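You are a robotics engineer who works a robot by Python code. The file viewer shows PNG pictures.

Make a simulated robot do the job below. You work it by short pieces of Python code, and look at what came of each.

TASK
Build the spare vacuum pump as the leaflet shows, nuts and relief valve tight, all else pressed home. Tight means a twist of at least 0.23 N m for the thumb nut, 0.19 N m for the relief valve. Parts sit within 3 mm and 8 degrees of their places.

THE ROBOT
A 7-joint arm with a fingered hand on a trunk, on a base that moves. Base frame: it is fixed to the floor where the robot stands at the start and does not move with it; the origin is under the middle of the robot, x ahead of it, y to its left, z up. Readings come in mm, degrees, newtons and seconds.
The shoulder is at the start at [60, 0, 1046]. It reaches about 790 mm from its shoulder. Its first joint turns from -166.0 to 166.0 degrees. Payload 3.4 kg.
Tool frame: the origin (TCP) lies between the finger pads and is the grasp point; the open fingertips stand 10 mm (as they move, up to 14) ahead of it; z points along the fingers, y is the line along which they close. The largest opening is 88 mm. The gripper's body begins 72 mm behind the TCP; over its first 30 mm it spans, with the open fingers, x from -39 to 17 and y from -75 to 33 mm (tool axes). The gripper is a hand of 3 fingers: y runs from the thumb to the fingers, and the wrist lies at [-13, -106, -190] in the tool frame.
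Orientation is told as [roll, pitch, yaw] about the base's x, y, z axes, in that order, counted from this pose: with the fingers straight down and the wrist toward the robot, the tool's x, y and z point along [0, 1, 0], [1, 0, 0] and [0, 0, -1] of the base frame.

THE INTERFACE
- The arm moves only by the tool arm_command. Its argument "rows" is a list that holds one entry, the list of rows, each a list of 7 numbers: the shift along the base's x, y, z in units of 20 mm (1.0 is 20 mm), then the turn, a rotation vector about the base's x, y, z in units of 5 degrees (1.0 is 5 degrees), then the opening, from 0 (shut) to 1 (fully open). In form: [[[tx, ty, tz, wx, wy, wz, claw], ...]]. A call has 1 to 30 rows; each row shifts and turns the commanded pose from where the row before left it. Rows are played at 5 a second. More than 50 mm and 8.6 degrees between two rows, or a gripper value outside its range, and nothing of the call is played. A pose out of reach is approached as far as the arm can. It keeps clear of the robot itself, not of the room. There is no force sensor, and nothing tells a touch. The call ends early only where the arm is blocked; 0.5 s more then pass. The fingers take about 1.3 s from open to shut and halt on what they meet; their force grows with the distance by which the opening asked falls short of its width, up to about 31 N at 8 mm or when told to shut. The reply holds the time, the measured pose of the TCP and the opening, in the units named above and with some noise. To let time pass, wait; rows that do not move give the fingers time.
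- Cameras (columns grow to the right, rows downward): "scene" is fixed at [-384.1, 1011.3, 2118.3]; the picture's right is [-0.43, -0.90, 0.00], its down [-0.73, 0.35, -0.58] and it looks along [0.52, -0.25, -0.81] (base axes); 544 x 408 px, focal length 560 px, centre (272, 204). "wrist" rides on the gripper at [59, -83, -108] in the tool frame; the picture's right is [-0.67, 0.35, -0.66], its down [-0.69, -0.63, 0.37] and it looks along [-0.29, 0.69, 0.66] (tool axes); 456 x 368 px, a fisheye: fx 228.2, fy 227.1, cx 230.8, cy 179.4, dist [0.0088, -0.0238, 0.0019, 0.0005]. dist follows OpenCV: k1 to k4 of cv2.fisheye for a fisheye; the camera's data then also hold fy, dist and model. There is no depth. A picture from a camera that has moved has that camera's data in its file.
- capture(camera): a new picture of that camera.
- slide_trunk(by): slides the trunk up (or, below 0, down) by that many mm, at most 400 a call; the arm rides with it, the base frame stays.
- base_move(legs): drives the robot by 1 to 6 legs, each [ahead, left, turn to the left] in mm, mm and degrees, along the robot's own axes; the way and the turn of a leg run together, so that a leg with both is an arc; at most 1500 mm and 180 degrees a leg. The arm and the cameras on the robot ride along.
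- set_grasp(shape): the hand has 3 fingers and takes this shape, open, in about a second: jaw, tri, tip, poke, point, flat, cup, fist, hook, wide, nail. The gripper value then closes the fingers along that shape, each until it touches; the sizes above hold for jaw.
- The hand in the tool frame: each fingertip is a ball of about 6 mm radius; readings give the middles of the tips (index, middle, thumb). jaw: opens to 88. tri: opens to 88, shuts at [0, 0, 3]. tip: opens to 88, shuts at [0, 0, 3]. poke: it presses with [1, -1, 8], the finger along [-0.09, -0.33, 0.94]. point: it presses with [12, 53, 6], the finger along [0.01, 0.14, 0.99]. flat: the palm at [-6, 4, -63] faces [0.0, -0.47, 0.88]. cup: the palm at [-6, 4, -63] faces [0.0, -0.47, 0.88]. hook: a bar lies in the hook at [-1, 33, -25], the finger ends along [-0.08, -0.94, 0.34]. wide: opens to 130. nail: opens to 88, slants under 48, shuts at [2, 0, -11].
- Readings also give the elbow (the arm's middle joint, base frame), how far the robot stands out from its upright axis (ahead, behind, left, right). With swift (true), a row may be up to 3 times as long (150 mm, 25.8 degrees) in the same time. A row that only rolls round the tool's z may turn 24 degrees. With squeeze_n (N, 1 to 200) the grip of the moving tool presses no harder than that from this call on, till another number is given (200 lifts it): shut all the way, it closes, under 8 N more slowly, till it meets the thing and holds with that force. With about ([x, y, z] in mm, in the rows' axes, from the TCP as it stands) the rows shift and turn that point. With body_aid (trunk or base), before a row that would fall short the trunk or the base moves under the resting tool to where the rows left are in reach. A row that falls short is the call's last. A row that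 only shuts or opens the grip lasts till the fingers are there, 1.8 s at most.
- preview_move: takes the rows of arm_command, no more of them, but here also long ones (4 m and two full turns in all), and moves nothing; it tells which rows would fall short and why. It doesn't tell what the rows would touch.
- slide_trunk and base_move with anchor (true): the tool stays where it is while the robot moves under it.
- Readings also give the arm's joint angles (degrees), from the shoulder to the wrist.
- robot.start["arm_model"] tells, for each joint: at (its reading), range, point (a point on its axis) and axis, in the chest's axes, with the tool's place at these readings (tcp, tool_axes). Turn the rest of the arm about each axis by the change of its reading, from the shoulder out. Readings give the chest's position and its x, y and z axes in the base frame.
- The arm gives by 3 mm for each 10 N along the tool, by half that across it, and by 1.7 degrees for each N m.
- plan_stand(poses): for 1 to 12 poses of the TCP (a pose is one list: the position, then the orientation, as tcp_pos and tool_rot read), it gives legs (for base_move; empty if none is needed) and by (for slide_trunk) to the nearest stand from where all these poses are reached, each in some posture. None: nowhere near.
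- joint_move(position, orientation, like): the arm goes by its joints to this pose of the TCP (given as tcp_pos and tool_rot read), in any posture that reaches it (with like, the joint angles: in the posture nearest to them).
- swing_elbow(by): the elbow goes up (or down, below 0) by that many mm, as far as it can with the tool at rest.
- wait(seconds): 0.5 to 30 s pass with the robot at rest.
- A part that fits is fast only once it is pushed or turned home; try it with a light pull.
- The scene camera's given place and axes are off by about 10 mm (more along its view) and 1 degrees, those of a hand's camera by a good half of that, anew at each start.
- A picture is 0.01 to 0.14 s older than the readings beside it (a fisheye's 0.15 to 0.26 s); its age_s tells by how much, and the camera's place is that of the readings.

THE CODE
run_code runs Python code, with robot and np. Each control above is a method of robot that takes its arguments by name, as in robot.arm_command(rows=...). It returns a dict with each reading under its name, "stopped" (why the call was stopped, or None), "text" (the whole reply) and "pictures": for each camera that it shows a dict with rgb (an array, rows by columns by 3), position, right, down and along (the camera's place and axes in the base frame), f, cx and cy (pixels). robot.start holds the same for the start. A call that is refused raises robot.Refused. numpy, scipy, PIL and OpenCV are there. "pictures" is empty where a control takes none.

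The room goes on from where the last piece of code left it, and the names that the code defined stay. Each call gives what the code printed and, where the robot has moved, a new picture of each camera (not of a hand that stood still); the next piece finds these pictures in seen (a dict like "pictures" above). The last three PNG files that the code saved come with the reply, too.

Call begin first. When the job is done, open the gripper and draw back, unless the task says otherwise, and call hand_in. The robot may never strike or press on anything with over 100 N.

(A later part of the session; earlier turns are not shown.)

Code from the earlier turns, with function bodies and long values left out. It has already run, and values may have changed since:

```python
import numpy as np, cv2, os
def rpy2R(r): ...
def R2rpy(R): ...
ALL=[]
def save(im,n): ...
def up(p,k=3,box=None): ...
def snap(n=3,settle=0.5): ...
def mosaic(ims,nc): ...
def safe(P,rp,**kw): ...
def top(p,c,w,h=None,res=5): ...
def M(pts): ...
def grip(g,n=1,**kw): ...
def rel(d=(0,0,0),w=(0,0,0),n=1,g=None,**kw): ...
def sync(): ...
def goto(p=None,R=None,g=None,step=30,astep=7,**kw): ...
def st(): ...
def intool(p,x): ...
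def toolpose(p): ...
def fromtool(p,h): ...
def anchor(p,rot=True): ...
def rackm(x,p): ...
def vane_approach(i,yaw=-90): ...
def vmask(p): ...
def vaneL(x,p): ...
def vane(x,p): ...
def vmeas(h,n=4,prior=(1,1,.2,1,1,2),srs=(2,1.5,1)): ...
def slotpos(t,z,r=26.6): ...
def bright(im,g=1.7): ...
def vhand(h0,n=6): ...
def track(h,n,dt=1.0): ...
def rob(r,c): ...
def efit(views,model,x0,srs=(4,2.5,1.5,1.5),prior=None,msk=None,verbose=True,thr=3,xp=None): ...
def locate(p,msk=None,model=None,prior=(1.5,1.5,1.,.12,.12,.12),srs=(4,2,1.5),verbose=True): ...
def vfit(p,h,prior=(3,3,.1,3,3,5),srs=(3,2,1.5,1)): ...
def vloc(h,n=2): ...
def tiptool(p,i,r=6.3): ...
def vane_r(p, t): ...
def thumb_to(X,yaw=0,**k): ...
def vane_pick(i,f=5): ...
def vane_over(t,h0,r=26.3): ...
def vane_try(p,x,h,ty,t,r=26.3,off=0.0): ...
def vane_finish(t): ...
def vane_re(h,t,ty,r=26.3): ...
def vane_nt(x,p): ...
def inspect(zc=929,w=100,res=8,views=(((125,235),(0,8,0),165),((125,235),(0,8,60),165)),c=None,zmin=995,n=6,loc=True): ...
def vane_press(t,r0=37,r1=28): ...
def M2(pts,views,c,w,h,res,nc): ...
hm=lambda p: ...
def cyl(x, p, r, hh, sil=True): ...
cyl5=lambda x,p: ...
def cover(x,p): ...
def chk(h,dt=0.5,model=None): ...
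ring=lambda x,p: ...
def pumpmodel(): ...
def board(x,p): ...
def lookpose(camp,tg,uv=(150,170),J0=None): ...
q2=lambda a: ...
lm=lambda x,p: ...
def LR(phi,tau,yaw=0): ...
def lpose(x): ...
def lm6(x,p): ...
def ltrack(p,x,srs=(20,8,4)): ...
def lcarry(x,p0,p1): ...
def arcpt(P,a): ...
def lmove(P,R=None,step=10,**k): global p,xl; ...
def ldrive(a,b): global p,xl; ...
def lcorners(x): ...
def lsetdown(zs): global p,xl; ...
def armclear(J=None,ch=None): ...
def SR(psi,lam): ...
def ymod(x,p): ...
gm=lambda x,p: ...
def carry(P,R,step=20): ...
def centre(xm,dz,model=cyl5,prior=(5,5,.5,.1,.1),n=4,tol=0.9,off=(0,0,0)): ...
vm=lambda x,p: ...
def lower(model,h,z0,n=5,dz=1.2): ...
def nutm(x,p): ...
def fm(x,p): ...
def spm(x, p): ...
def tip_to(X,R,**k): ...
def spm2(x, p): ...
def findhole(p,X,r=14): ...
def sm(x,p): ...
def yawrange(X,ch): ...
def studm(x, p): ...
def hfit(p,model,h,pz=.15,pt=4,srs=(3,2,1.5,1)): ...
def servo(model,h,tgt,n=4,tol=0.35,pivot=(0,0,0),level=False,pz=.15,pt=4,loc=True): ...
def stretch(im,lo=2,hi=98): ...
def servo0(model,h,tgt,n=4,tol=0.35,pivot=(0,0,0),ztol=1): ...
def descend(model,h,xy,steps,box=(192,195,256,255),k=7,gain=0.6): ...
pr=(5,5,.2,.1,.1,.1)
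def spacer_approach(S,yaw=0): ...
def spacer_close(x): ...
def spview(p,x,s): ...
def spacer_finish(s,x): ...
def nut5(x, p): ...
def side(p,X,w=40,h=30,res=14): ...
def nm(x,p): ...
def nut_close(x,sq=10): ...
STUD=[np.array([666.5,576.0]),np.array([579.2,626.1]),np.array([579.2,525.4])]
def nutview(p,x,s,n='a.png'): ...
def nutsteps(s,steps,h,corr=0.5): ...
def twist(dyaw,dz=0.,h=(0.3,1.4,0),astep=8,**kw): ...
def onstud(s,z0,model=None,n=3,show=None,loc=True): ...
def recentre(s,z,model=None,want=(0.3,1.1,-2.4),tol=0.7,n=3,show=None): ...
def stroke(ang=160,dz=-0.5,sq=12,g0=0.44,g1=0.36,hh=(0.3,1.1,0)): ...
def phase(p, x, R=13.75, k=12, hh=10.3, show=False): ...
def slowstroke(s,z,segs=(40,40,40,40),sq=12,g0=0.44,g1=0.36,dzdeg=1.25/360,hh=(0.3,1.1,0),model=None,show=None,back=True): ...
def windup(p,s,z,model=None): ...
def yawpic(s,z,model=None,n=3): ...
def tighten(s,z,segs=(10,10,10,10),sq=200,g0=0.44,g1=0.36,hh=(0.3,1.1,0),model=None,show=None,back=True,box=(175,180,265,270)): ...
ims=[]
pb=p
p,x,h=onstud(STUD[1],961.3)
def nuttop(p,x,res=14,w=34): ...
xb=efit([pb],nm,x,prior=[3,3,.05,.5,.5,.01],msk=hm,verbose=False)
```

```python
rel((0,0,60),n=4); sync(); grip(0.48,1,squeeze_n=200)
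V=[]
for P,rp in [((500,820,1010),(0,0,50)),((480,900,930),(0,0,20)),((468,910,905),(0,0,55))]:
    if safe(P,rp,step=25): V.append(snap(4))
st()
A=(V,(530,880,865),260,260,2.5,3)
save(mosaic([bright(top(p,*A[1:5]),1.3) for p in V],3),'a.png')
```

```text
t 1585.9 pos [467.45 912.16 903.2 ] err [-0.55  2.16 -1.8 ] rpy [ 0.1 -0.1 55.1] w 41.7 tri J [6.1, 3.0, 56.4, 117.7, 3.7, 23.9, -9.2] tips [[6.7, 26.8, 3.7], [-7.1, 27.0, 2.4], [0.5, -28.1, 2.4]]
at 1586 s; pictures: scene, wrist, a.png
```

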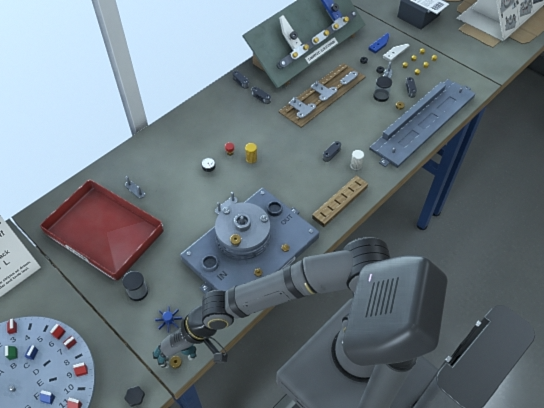

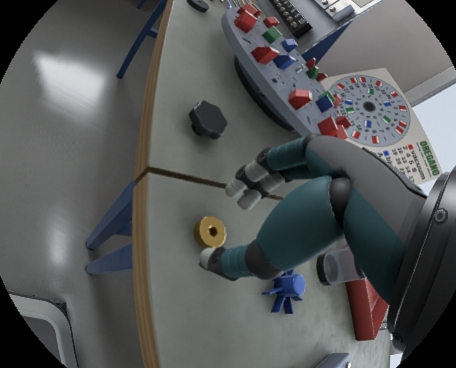

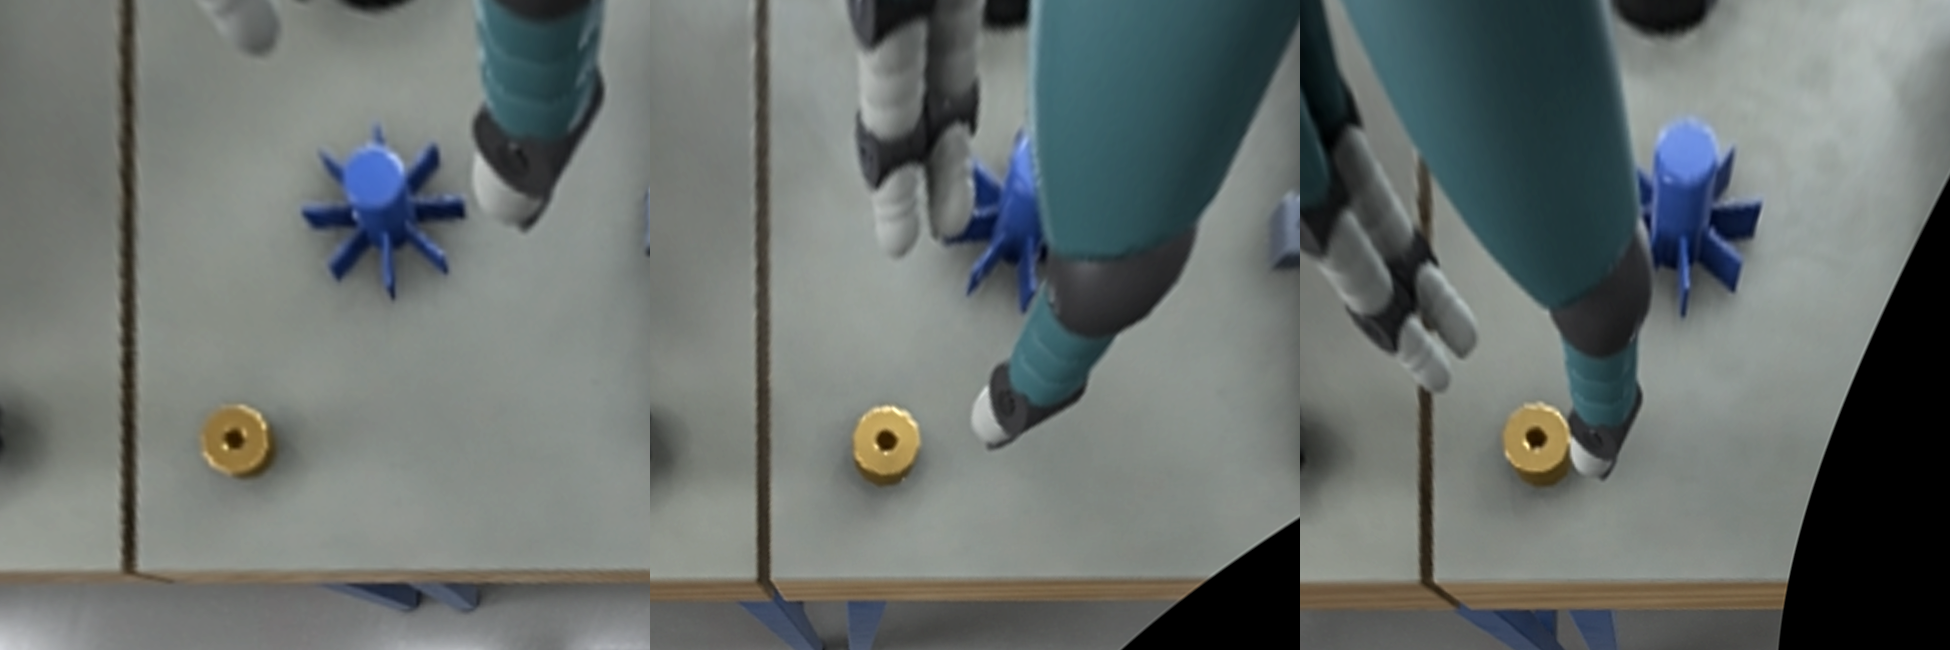

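```python
n0=M([(234,439),(886,440),(1536,437)]); f0=M([(374,174),(1687,148)]); print(n0,f0)
N2=efit(V,nut5,[*n0[0],13.45,10.3,3.9],msk=hm,srs=(3,2,1.5,1))
VF=list(V)
NZ=866.2
def nut_approach(N,p):
    x=efit([p],nut5,[*N[:2],NZ,13.45,10.3,3.9],prior=pr,msk=hm,srs=(3,2,1.5,1)); anchor(p,False)
    goto((x[0],x[1],877),step=10)
    return centre(x,-5.2,model=nut5,prior=pr,tol=0.7,off=(0,-0.9,0))
p,x=nut_approach(N2,V[-1])
hN=nut_close(x)
```

```text
(array([483.57, 915.34, 866.34]), array([0.25, 0.51, 0.44])) (array([580.5 , 856.98, 877.76]), array([0.04, 0.04]))
  fit [483.18 915.37 866.5   13.05   9.2    3.92] n 185 med 0.24
  fit [484.09 915.05 866.18  13.43  10.22   3.98] n 67 med 0.21
  part [482.23 915.42 866.13] d [ -0.37  -1.17 -13.68] tips [[6.7, 26.8, 3.7], [0.5, -28.1, 2.4]]
  part [483.   915.33 866.08] d [0.88 0.66 0.32] tips [[6.7, 26.8, 3.7], [0.5, -28.1, 2.4]]
  part [483.43 916.62 866.09] d [ 1.7   0.88 -1.36] tips [[6.7, 26.8, 3.7], [0.5, -28.1, 2.4]]
  part [483.51 915.54 866.05] d [-1.62 -0.05  0.03] tips [[6.7, 26.8, 3.7], [0.5, -28.1, 2.4]]
  fit [484.38 916.7  865.96   1.54  -1.44  -0.  ] n 40 med 0.24
[ 1.35  0.74 -2.2 ] [[6.9, 15.8, 4.1], [-8.4, 14.9, 2.6], [-0.5, -17.1, 3.0]] [485.05 915.32 863.75]
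[ 1.04  0.58 -2.13] [-4.13 -0.51] [[6.9, 15.8, 4.1], [-8.4, 14.9, 2.6], [-1.1, -16.6, 1.9]] 19.9
[ 1.02  0.7  -2.12] [-3.96 -1.05] [[6.9, 15.8, 4.1], [-8.4, 14.9, 2.6], [-1.1, -16.6, 1.9]] 19.9
[ 1.03  0.57 -2.14] [-3.99 -0.55] [[6.9, 15.8, 4.1], [-8.4, 14.9, 2.6], [-1.1, -16.6, 1.9]] 19.9
at 1599 s; pictures: scene, wrist, a.png
```

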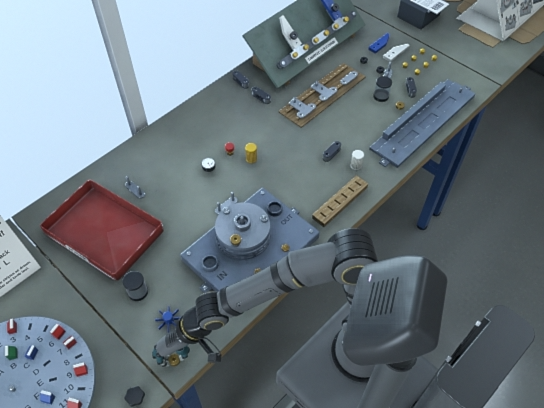

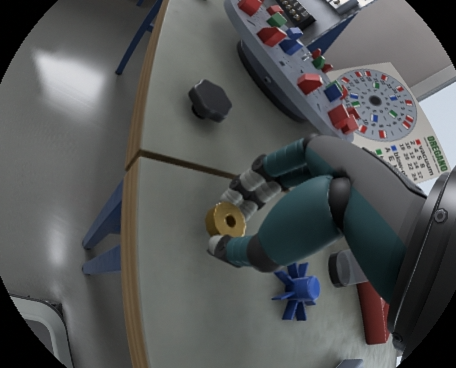

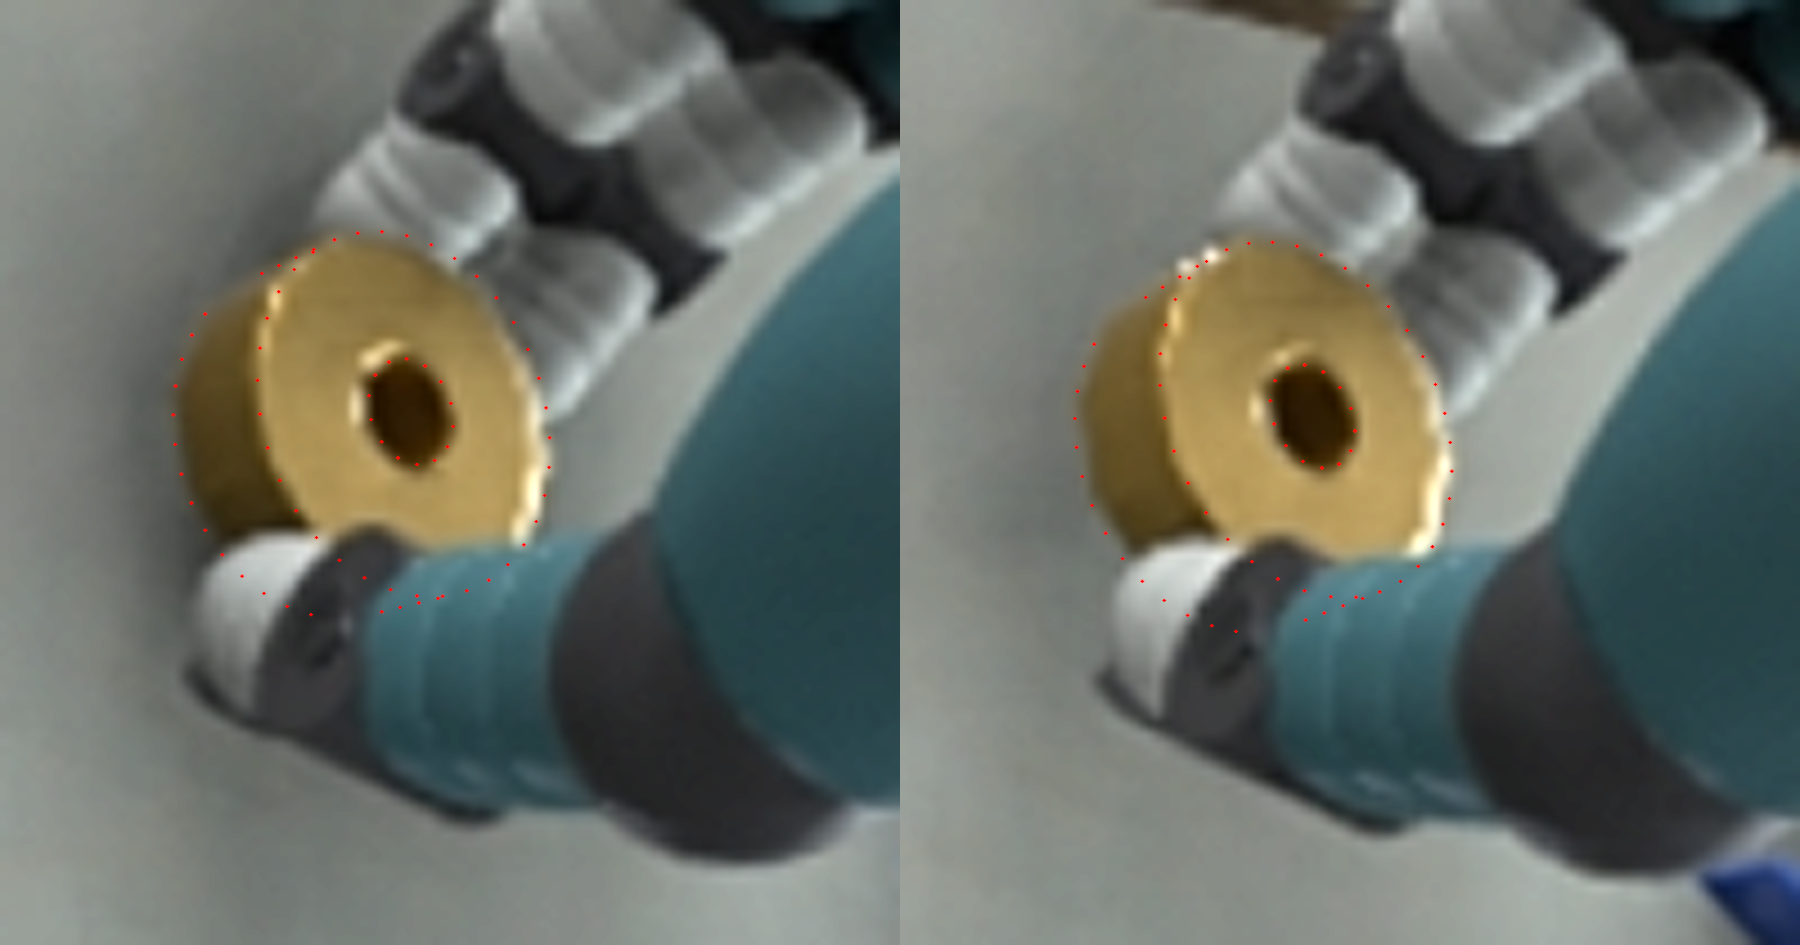

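```python
goto((490,905,930),step=12); goto((530,800,1012),step=15)
def nut_to_stud(s,hN,yaw=80):
    R=rpy2R((0,0,yaw))
    assert safe(np.r_[s,1012],R,step=15,astep=6)
    q=snap(4); x6=efit([q],nm,fromtool(q,hN),prior=[5,5,.2,5,5,.01],msk=hm,srs=(3,2,1.5)); h=intool(q,x6); print(h[0],q['tips'].tolist(),q['w'])
    h2=(h[0],rpy2R((0,0,0)).T); anchor(q,False)
    goto(np.r_[s,982],R,step=12)
    p,x=servo0(nm,h2,(*s,973),tol=0.5,n=2)
    x=hfit(p,nm,h2,pz=.1,pt=3); h2=(intool(p,x)[0],h2[1]); print(h2[0],x[3:5])
    p,x=servo0(nm,h2,(*s,971.8),tol=0.35)
    nutview(p,x,s); st(); return h2,p,x
hN2,p,x=nut_to_stud(STUD[2],hN)
```

```text
fit [ 577.49  526.68 1012.62   -1.26   -2.03   25.  ] n 40 med 0.15
[ 1.59  0.5  -2.09] [[7.7, 16.8, 2.7], [-8.4, 15.1, 3.1], [0.6, -16.9, 2.1]] 20.8
  d [  1.19  -1.67 -11.52]
  d [-0.46 -0.38  0.01]
[ 1.33  0.9  -2.07] [-0.02 -4.15]
  d [-0.82 -0.67 -1.27]
  d [ 0.14 -0.38 -0.92]
  d [ 0.51  0.62 -0.73]
  d [ 0.34  0.79 -0.03]
t 1614.5 pos [581.15 522.68 970.  ] err [ 0.89 -0.7   1.86] rpy [ 0.1  0.1 80. ] w 19.9 tri J [33.7, 14.2, 14.2, 89.9, 32.9, 84.9, -105.8] tips [[7.7, 16.8, 2.7], [-7.4, 16.1, 3.5], [-1.2, -17.2, 2.1]]
at 1615 s; pictures: scene, wrist, a.png
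```

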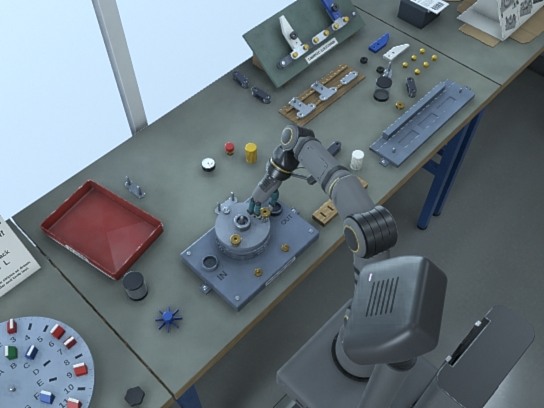

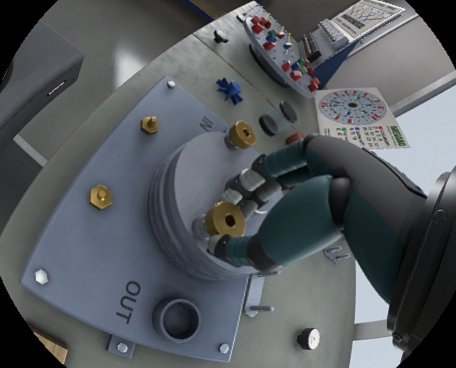

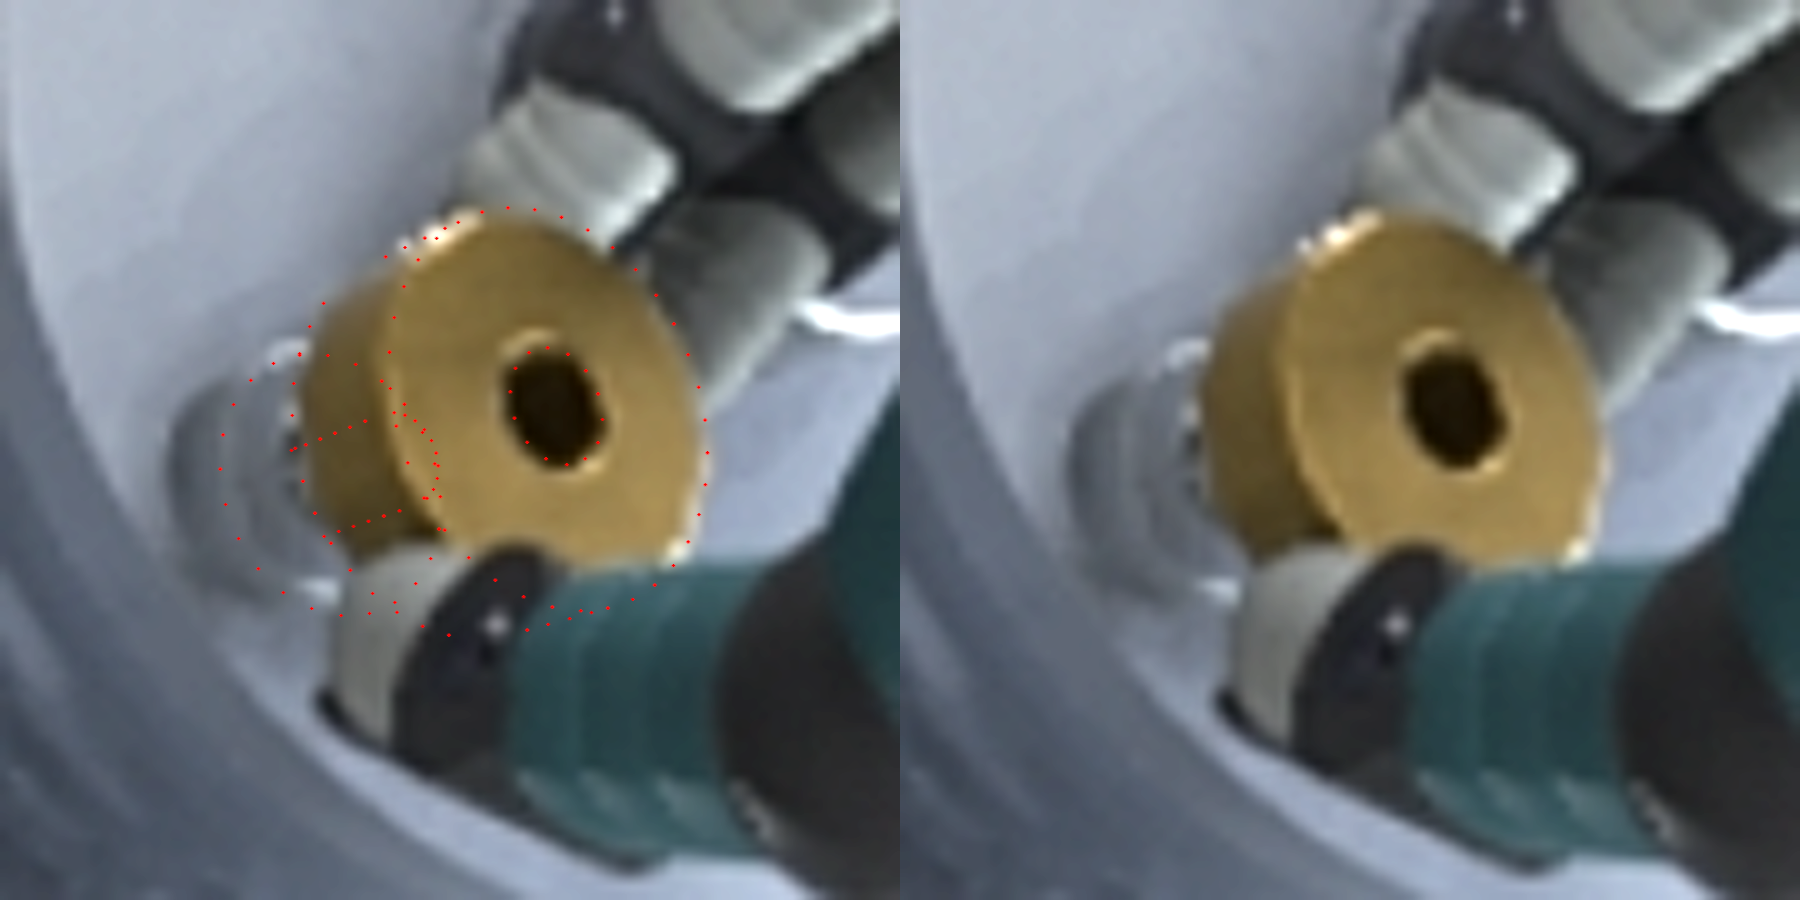

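```python
rel((0.3,0.7,-0.8))
p,x=nutsteps(STUD[2],[0.5,1,1,1,1,1,1],hN2,corr=0.7)
```

```text
[579.26 525.99 970.25] cmdz 966.8 h [ 1.42  0.56 -2.06] tilt [2.06 1.65] [[7.7, 16.8, 2.7], [-7.4, 16.1, 3.5], [-0.2, -16.3, 3.2]] 19.9
   [579.47 525.81 969.6 ] cmdz 965.8 h [ 1.48  0.46 -2.04] tilt [-3.78 -0.85] [[7.0, 16.1, 3.4], [-8.9, 15.4, 3.5], [0.3, -16.6, 2.1]] 20.0
   [579.22 526.21 969.16] cmdz 964.8 h [ 1.39  1.18 -2.05] tilt [ 0.21 -2.  ] [[7.0, 16.1, 3.4], [-8.9, 15.4, 3.5], [0.3, -16.6, 2.1]] 20.0
   [578.97 525.35 967.85] cmdz 963.8 h [ 1.34  1.39 -2.05] tilt [ 0.65 -2.21] [[6.6, 16.3, 4.0], [-8.9, 15.4, 3.5], [0.3, -16.6, 2.1]] 20.0
   [579.32 525.43 967.23] cmdz 962.8 h [ 0.89  1.72 -2.05] tilt [ 2.16 -2.17] [[7.2, 16.1, 4.5], [-7.4, 15.3, 3.2], [-1.0, -16.7, 2.1]] 20.0
   [579.57 526.17 965.23] cmdz 961.8 h [ 1.31  0.47 -2.04] tilt [-4.49 -0.8 ] [[6.3, 16.0, 3.1], [-7.1, 14.6, 2.8], [-1.0, -16.7, 2.1]] 20.2
   [579.82 525.81 965.1 ] cmdz 960.8 h [ 1.37  1.5  -2.04] tilt [-1.51 -2.37] [[6.3, 16.0, 3.1], [-7.6, 15.9, 2.7], [0.5, -15.6, 2.4]] 19.9
at 1622 s; pictures: scene, wrist, a.png
```

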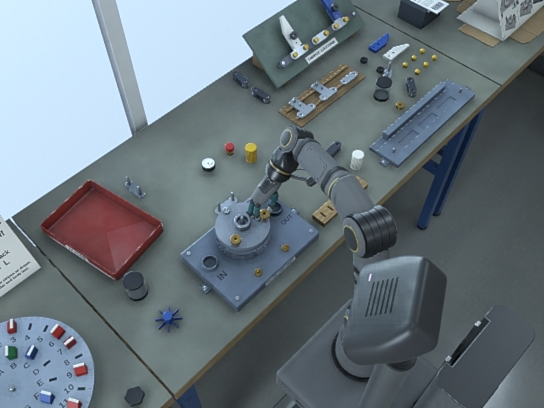

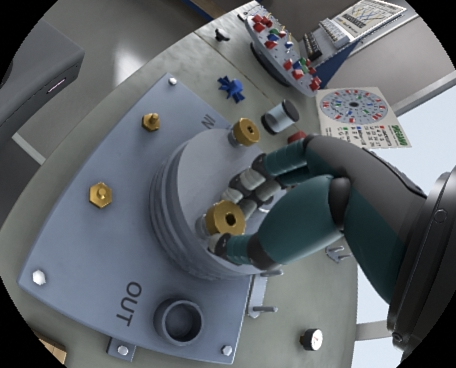

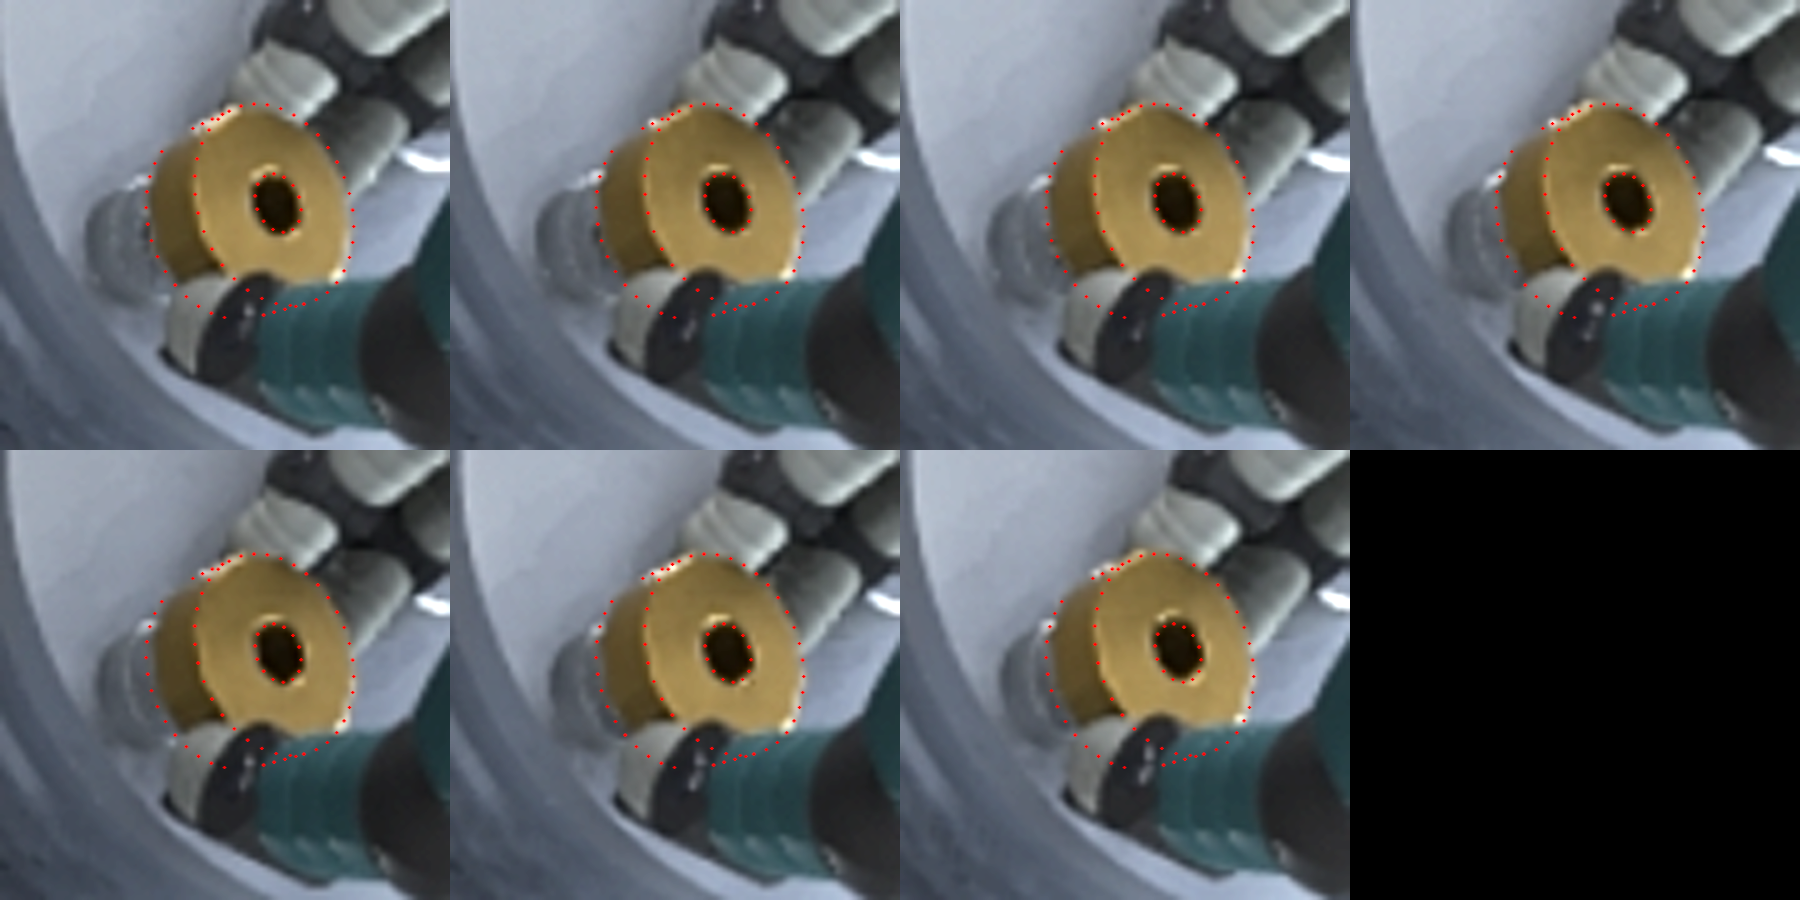

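```python
def first_stroke(s,hh):
    ims=[]; p,x,h=onstud(s,965.8,show=ims); z0=x[2]
    for k in range(2):
        twist(-80,-0.2,h=hh); p,x,h=onstud(s,x[2],show=ims)
    for k in range(2):
        rel((0,0,1.7)); p,x,h=onstud(s,x[2],show=ims); print('     tool z',toolpose(p)[0][2])
    rel((0,0,-1.2)); grip(0.30,2); grip(0.44,3); twist(160,0,h=hh)
    p,x,h=onstud(s,x[2],show=ims); save(mosaic(ims,3),'a.png'); st(); print('sunk',z0-x[2]); return p,x
p,x=first_stroke(STUD[2],(1.2,1.0,0))
```

```text
yaw 80 z 966.16 lat [-0.28  0.21] tilt [-2.26 -0.18] h [ 2.16  0.54 -3.06] cmdz 960.8 w 19.9 [[6.3, 16.0, 3.1], [-7.6, 15.9, 2.7], [0.5, -15.6, 2.4]]
  yaw 0 z 966.49 lat [ 0.13 -0.09] tilt [-3.57  0.46] h [ 2.51  1.23 -3.02] cmdz 960.6 w 20.4 [[6.9, 16.2, 4.3], [-7.6, 14.9, 3.1], [1.9, -15.8, 1.9]]
  yaw -80 z 966.65 lat [-0.05  0.13] tilt [-0.16 -1.73] h [ 2.13  0.6  -3.73] cmdz 960.4 w 20.3 [[6.7, 16.1, 3.9], [-7.1, 15.1, 3.8], [-0.7, -15.9, 2.0]]
  yaw -80 z 966.56 lat [-0.07  0.14] tilt [ 1.14 -1.55] h [ 2.06  0.68 -2.66] cmdz 962.1 w 19.6 [[6.7, 16.1, 3.9], [-7.1, 15.1, 3.8], [-0.5, -16.2, 1.6]]
     tool z 963.8973850700456
  yaw -80 z 966.74 lat [ 0.11 -0.19] tilt [-1.14 -1.22] h [ 1.89  0.86 -2.39] cmdz 963.8 w 19.5 [[6.7, 16.1, 3.9], [-7.1, 15.1, 3.8], [0.1, -17.0, 2.0]]
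     tool z 964.3420045520575
  yaw 80 z 965.84 lat [-0.27  0.44] tilt [-0.33 -0.43] h [ 0.87  2.12 -2.05] cmdz 962.6 w 37.0 [[6.8, 25.1, 3.6], [-7.0, 25.7, 2.9], [0.5, -25.9, 3.0]]
t 1638.9 pos [578.99 524.34 964.3 ] err [-1.06  2.06  1.66] rpy [ 0.2 -0.1 80.3] w 37.0 tri J [29.9, 14.2, 9.7, 90.8, 34.0, 84.7, -107.4] tips [[6.8, 25.1, 3.6], [-7.0, 25.7, 2.9], [0.5, -25.9, 3.0]]
sunk 0.32837564137025765
at 1639 s; pictures: scene, wrist, a.png
```

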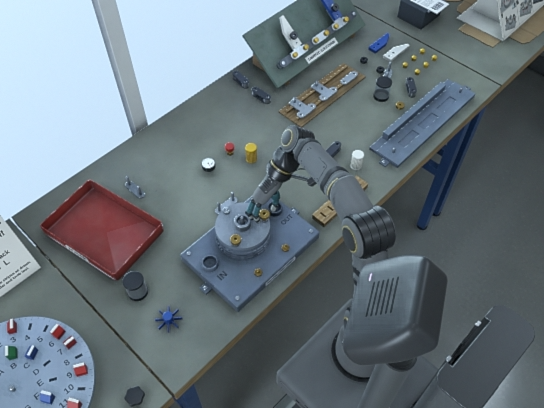

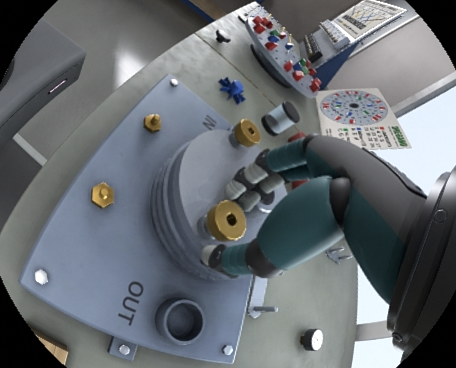

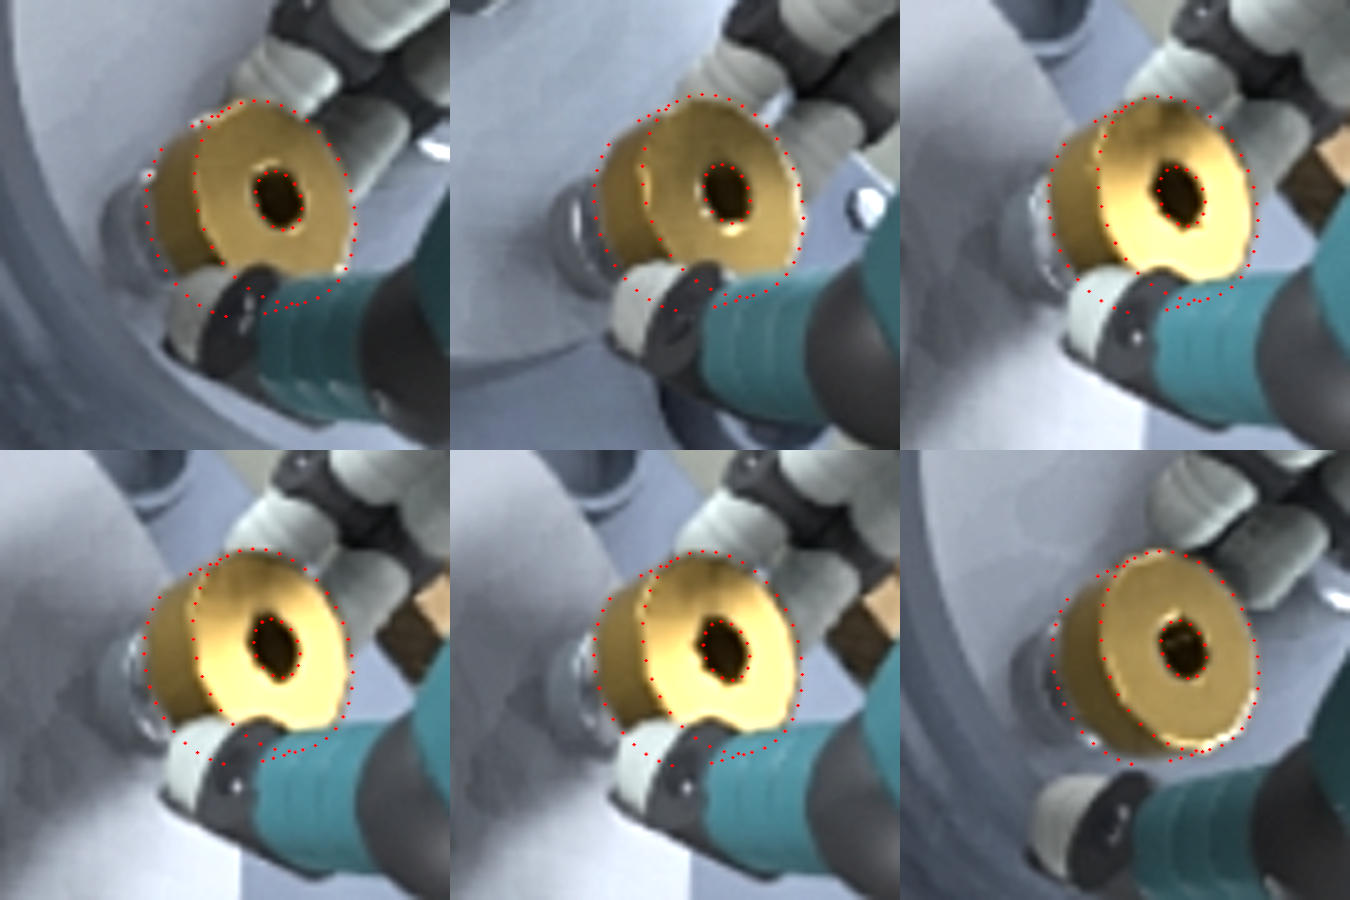

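```python
import io, contextlib
def rundown(s,z,n,model=None,**kw):
    Z=[z]; ims=[]
    for k in range(n):
        with contextlib.redirect_stdout(io.StringIO()) as f:
            p,x,h=recentre(s,z,model,tol=0.9,**({'want':kw['want']} if 'want' in kw else {}))
            ok=stroke(**{k_:v for k_,v in kw.items() if k_!='want'})
            p,x,h=onstud(s,x[2]-0.5,model,show=ims); z=x[2]; Z.append(z)
        print([l for l in f.getvalue().split('\n') if 'end of' in l or '!!' in l or 'BAD' in l or 'STOP' in l], round(z,2), h)
        if not ok: break
    print(np.round(Z,2)); save(mosaic(ims,4),'a.png'); st(); return p,x
STUD[2]=np.array([579.15,525.5])
p,x=rundown(STUD[2],x[2],8)
```

```text
['   end of stroke (18.7, [[8.3, 14.6, 4.0], [-7.6, 16.0, 2.8], [0.1, -16.4, 2.0]])'] 965.22 [-0.02  0.98 -2.02]
['   end of stroke (21.3, [[7.4, 16.2, 3.3], [-7.9, 16.7, 2.9], [1.3, -16.0, 1.9]])'] 964.82 [ 0.47  0.89 -0.77]
['   end of stroke (21.6, [[7.0, 15.7, 2.6], [-8.5, 15.1, 3.4], [0.6, -16.5, 2.0]])'] 964.19 [ 0.33  0.25 -1.9 ]
['   end of stroke (18.5, [[7.7, 14.5, 4.6], [-7.4, 16.1, 2.7], [1.2, -15.9, 1.8]])'] 963.59 [ 0.33  1.44 -0.53]
['   end of stroke (21.3, [[7.2, 15.2, 2.9], [-7.8, 15.8, 4.4], [1.2, -15.5, 2.1]])'] 963.04 [ 0.39  1.06 -1.59]
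['   end of stroke (19.0, [[8.7, 16.5, 2.8], [-8.5, 15.1, 2.7], [-0.1, -16.0, 1.7]])'] 962.63 [ 0.43  0.92 -1.06]
['   end of stroke (20.2, [[6.9, 15.5, 3.0], [-6.5, 15.5, 3.0], [2.1, -17.0, 2.3]])'] 961.95 [ 0.41  1.38 -1.61]
['   end of stroke (20.6, [[6.6, 16.5, 2.9], [-6.9, 16.0, 2.9], [-0.8, -15.7, 1.9]])'] 961.36 [ 0.07  1.57 -0.84]
[965.84 965.22 964.82 964.19 963.59 963.04 962.63 961.95 961.36]
t 1765.3 pos [579.72 523.43 961.  ] err [0.24 0.27 6.73] rpy [ 0.1 -0.2 80.1] w 37.9 tri J [14.6, 14.0, -8.4, 91.7, 38.1, 86.0, -110.3] tips [[7.4, 24.7, 4.5], [-7.1, 24.6, 4.3], [0.1, -25.6, 2.4]]
at 1765 s; pictures: scene, wrist, a.png
```

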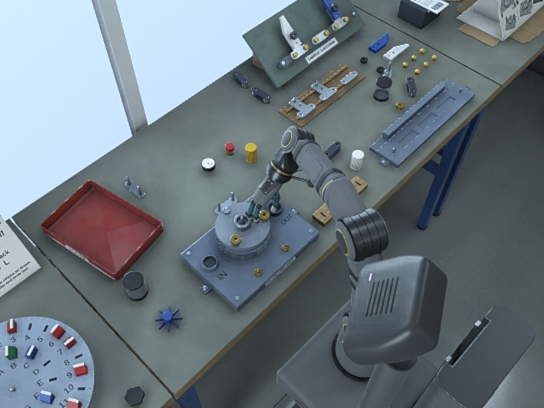

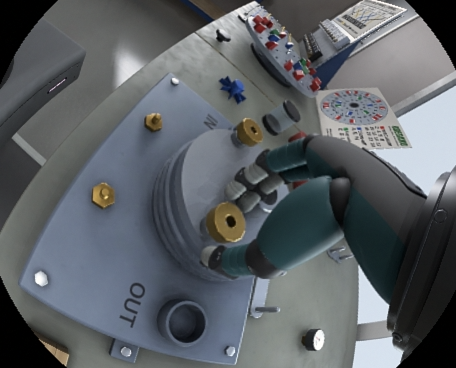

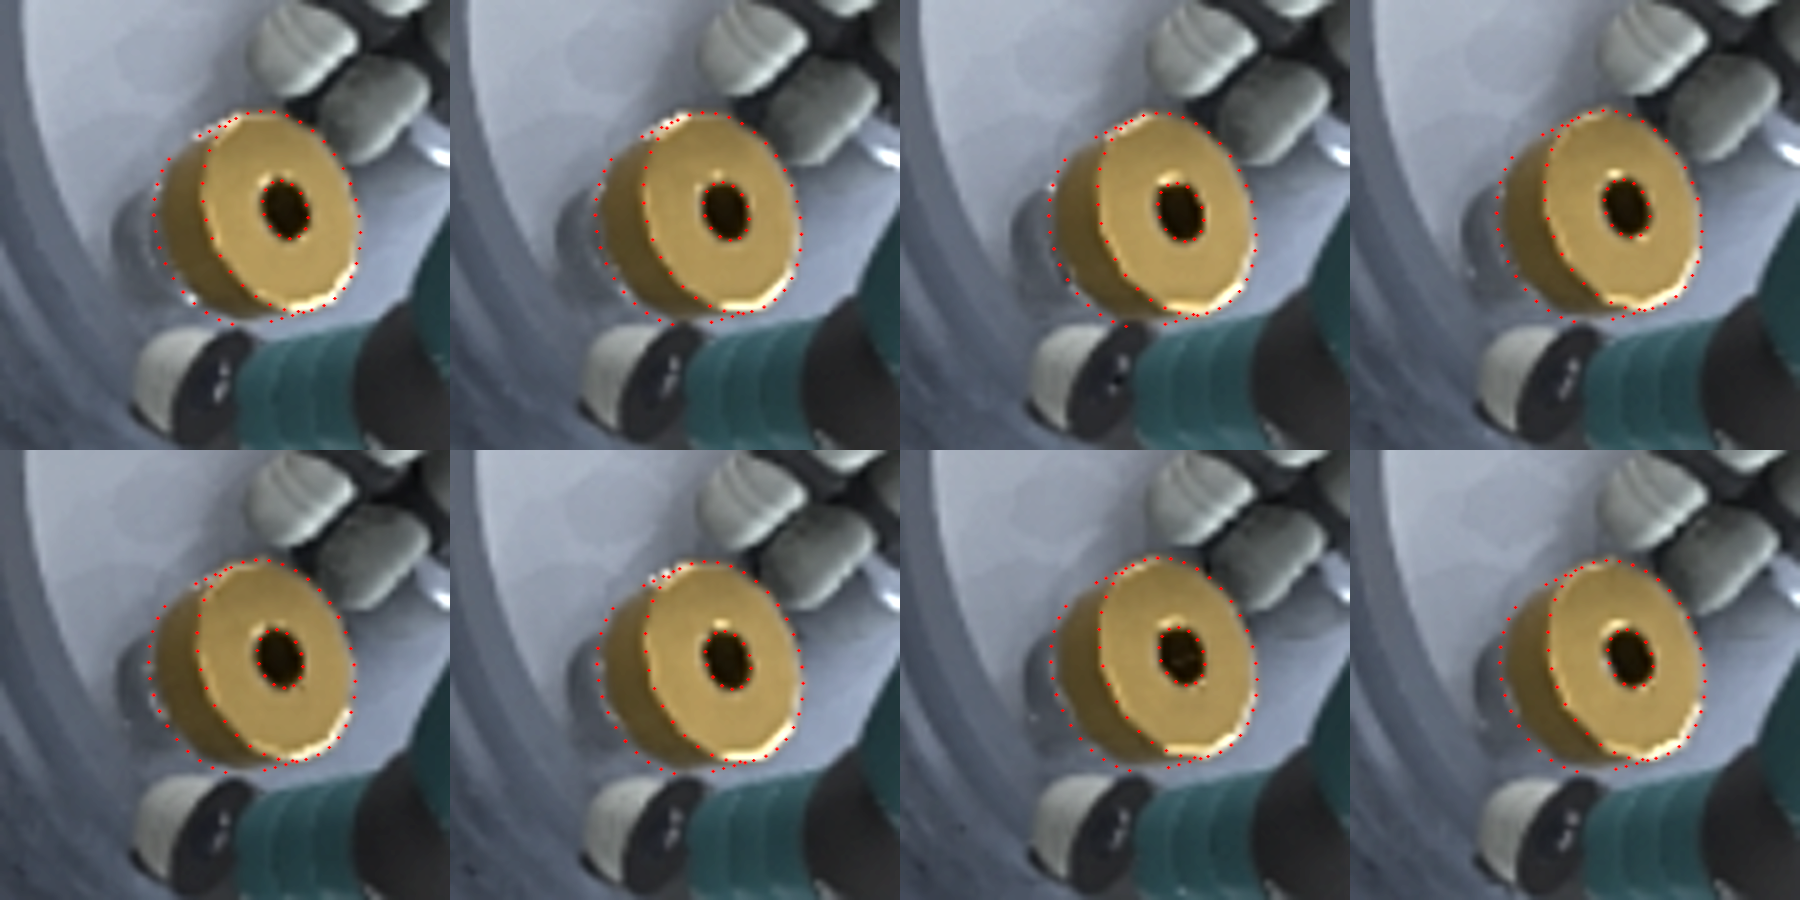

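```python
def probe(s,z,model=None,n=3):
    model=model or nm
    p=snap(n); r=windup(p,s,z,model); tp,Rp=toolpose(p); h=Rp.T@(np.r_[s,z]-tp); return p,r[0],h
def torque_run(s,z,segs,sq,g0=0.44,g1=0.36,hh=(0.3,1.1,0),model=None,show=None,box=(175,180,265,270),stop=None,pitch=1.25,k=12,R=13.75):
    base=[]; pb,y0,h0=probe(s,z,model)
    for a in segs:
        twist(-a,0,h=hh,astep=5); p,y,h=probe(s,z,model,2); base.append((y-y0,h-h0))
    twist(sum(segs),0,h=hh); pb,y0,h0=probe(s,z,model); print('  h0',h0)
    grip(g1,1); grip(0.0,1,squeeze_n=sq); grip(0.0,3); tot=0; Ts=[]
    p,y,h=probe(s,z,model); print('  closed: dyaw',round(y-y0,2),'dh',h-h0,'w',p['w'],p['tips'].tolist())
    if show is not None: show.append(bright(up(p,4,box),1.4))
    for a,(by,bh) in zip(segs,base):
        twist(-a,-a*pitch/360,h=hh,astep=5); tot+=a
        p,y,h=probe(s,z,model); lag=y-y0-by; dh=h-h0-bh; Tq=(lag+0.14*dh[0])/1.7; Ts.append(Tq)
        print(f'  turned {tot} lag {lag:.2f} dh {dh} T {Tq:.2f} w',p['w'],p['tips'].tolist())
        if show is not None: show.append(bright(up(p,4,box),1.4))
        if abs(dh[0])>4 or (stop and Tq>stop): break
    grip(g1-0.05,1); grip(g0,2)
    p2,y2,h2=probe(s,z,model); print(f'  released: spring-back {y-y2:.2f} dh {h-h2} T {((y-y2)+0.14*(h-h2)[0])/1.7:.2f}')
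    twist(tot,0,h=hh); pa,x,h=onstud(s,z,model,n=4)
    xb=efit([pb],model or nm,x,prior=[3,3,.3,.5,.5,.01],msk=hm,verbose=False)
    print('  phase before/after',phase(pb,xb,R=R,k=k),phase(pa,x,R=R,k=k))
    save(np.hstack([nuttop(pb,xb),nuttop(pa,x)]),'b.png'); return pa,x,Ts
ims=[]; p,x,h=recentre(STUD[2],961.3,tol=0.7,want=(0.3,1.1,-2.0))
p,x,Ts=torque_run(STUD[2],961.3,(20,20,20,20,20,20),13,show=ims,stop=0.2)
save(mosaic(ims,4),'a.png')
```

```text
yaw 80 z 961.33 lat [-0.23  0.36] tilt [0.21 0.05] h [ 0.06  1.56 -0.84] cmdz 954.3 w 37.9 [[7.4, 24.7, 4.5], [-7.1, 24.6, 4.3], [0.1, -25.6, 2.4]]
  yaw 80 z 961.37 lat [-0.23  0.36] tilt [0.12 0.08] h [ 0.06  1.56 -0.83] cmdz 953.3 w 37.9 [[7.4, 24.7, 4.5], [-7.1, 24.6, 4.3], [0.1, -25.6, 2.4]]
  yaw 80 z 961.47 lat [-0.23  0.32] tilt [-0.45 -0.22] h [ 0.3   0.47 -1.99] cmdz 952.4 w 37.9 [[7.4, 24.7, 4.5], [-7.1, 24.6, 4.3], [0.1, -25.6, 2.4]]
  h0 [ 0.06 -0.52 -2.39]
  closed: dyaw -0.15 dh [ 0.67  0.24 -1.28] w 20.0 [[8.0, 15.2, 3.4], [-8.4, 15.1, 3.2], [0.1, -17.5, 2.6]]
  turned 20 lag 0.49 dh [-0.11 -0.51 -0.16] T 0.28 w 19.4 [[8.0, 15.2, 3.4], [-8.4, 15.1, 3.2], [-1.2, -17.1, 2.3]]
  released: spring-back 0.17 dh [-0.41 -0.15  0.19] T 0.06
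  yaw 80 z 961.13 lat [-0.3   0.41] tilt [-0.21 -0.14] h [ 0.29  0.18 -3.36] cmdz 952.3 w 37.4 [[6.3, 25.2, 3.5], [-8.3, 25.2, 3.5], [-0.3, -26.6, 2.2]]
  phase before/after (1.2, 0.094, 92) (16.6, 0.113, 92)
at 1794 s; pictures: scene, wrist, b.png, a.png
```

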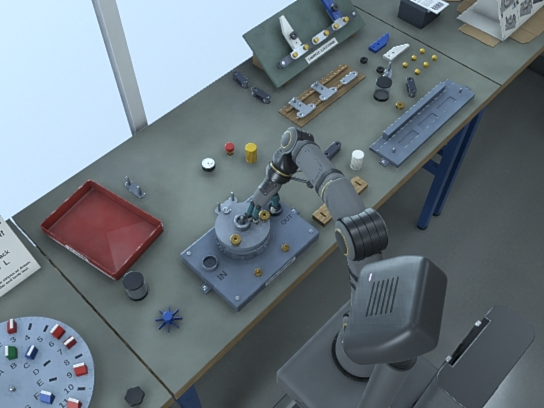

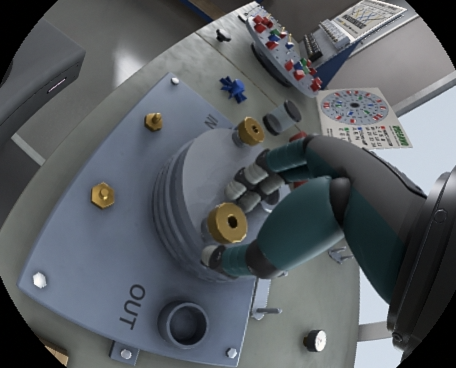

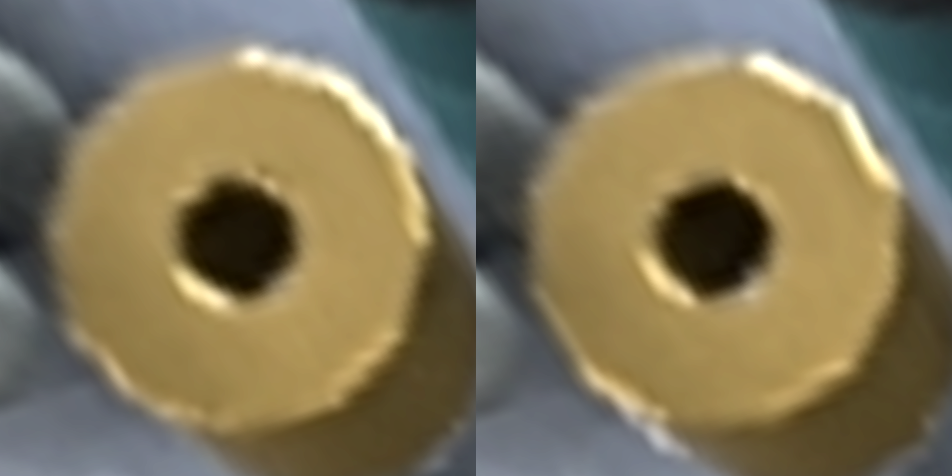

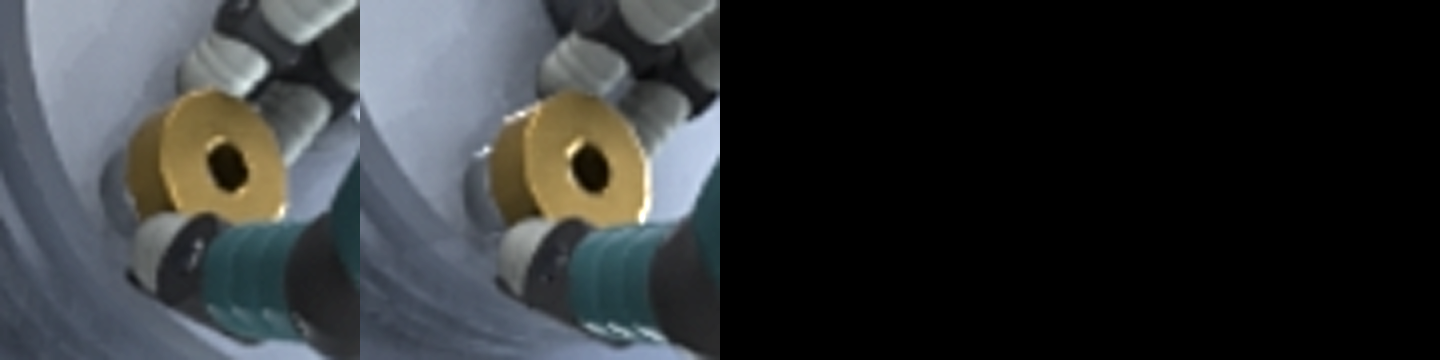

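```python
def sb_stroke(s,z,ang,sq,g0=0.44,g1=0.36,hh=(0.3,1.1,0),model=None,show=None,box=(175,180,265,270),pitch=1.25,k=12,R=13.75,want=(0.3,1.1,-2.0),tops=None):
    with contextlib.redirect_stdout(io.StringIO()): pb,xb,h=recentre(s,z,model,tol=0.7,want=want)
    grip(g1,1); grip(0.0,1,squeeze_n=sq); grip(0.0,3)
    twist(-ang,-ang*pitch/360,h=hh,astep=5)
    p,y,h=probe(s,z,model,4)
    if show is not None: show.append(bright(up(p,4,box),1.4))
    grip(g1-0.05,1); grip(g0,2)
    p2,y2,h2=probe(s,z,model,4); Tq=((y-y2)+0.14*(h-h2)[0])/1.7
    twist(ang,0,h=hh)
    with contextlib.redirect_stdout(io.StringIO()): pa,x,_=onstud(s,z,model,n=4)
    print(f'  {ang} deg at {sq} N: spring-back {y-y2:.2f} dh {h-h2} T {Tq:.2f} z {x[2]:.2f} phase',phase(pb,xb,R=R,k=k)[:2],phase(pa,x,R=R,k=k)[:2],'w',p['w'],p['tips'].tolist())
    if tops is not None: tops.append(nuttop(pa,x,res=10))
    return Tq,x
ims=[]; tops=[]
for k in range(3):
    Tq,x=sb_stroke(STUD[2],961.2,45,14,show=ims,tops=tops)
    if Tq>0.13: break
save(mosaic(ims,4),'a.png'); save(mosaic(tops,4),'b.png')
```

```text
45 deg at 14 N: spring-back 0.28 dh [-0.7  -0.05  0.14] T 0.11 z 961.41 phase (16.5, 0.203) (19.3, 0.107) w 18.6 [[7.6, 14.8, 2.4], [-7.3, 16.1, 3.2], [-0.2, -16.1, 1.8]]
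  45 deg at 14 N: spring-back 0.42 dh [-0.41 -1.11 -0.79] T 0.21 z 961.30 phase (17.5, 0.184) (27.4, 0.128) w 17.9 [[7.9, 14.0, 3.8], [-7.4, 16.1, 4.2], [4.8, -15.2, 2.0]]
at 1820 s; pictures: scene, wrist, a.png, b.png
```

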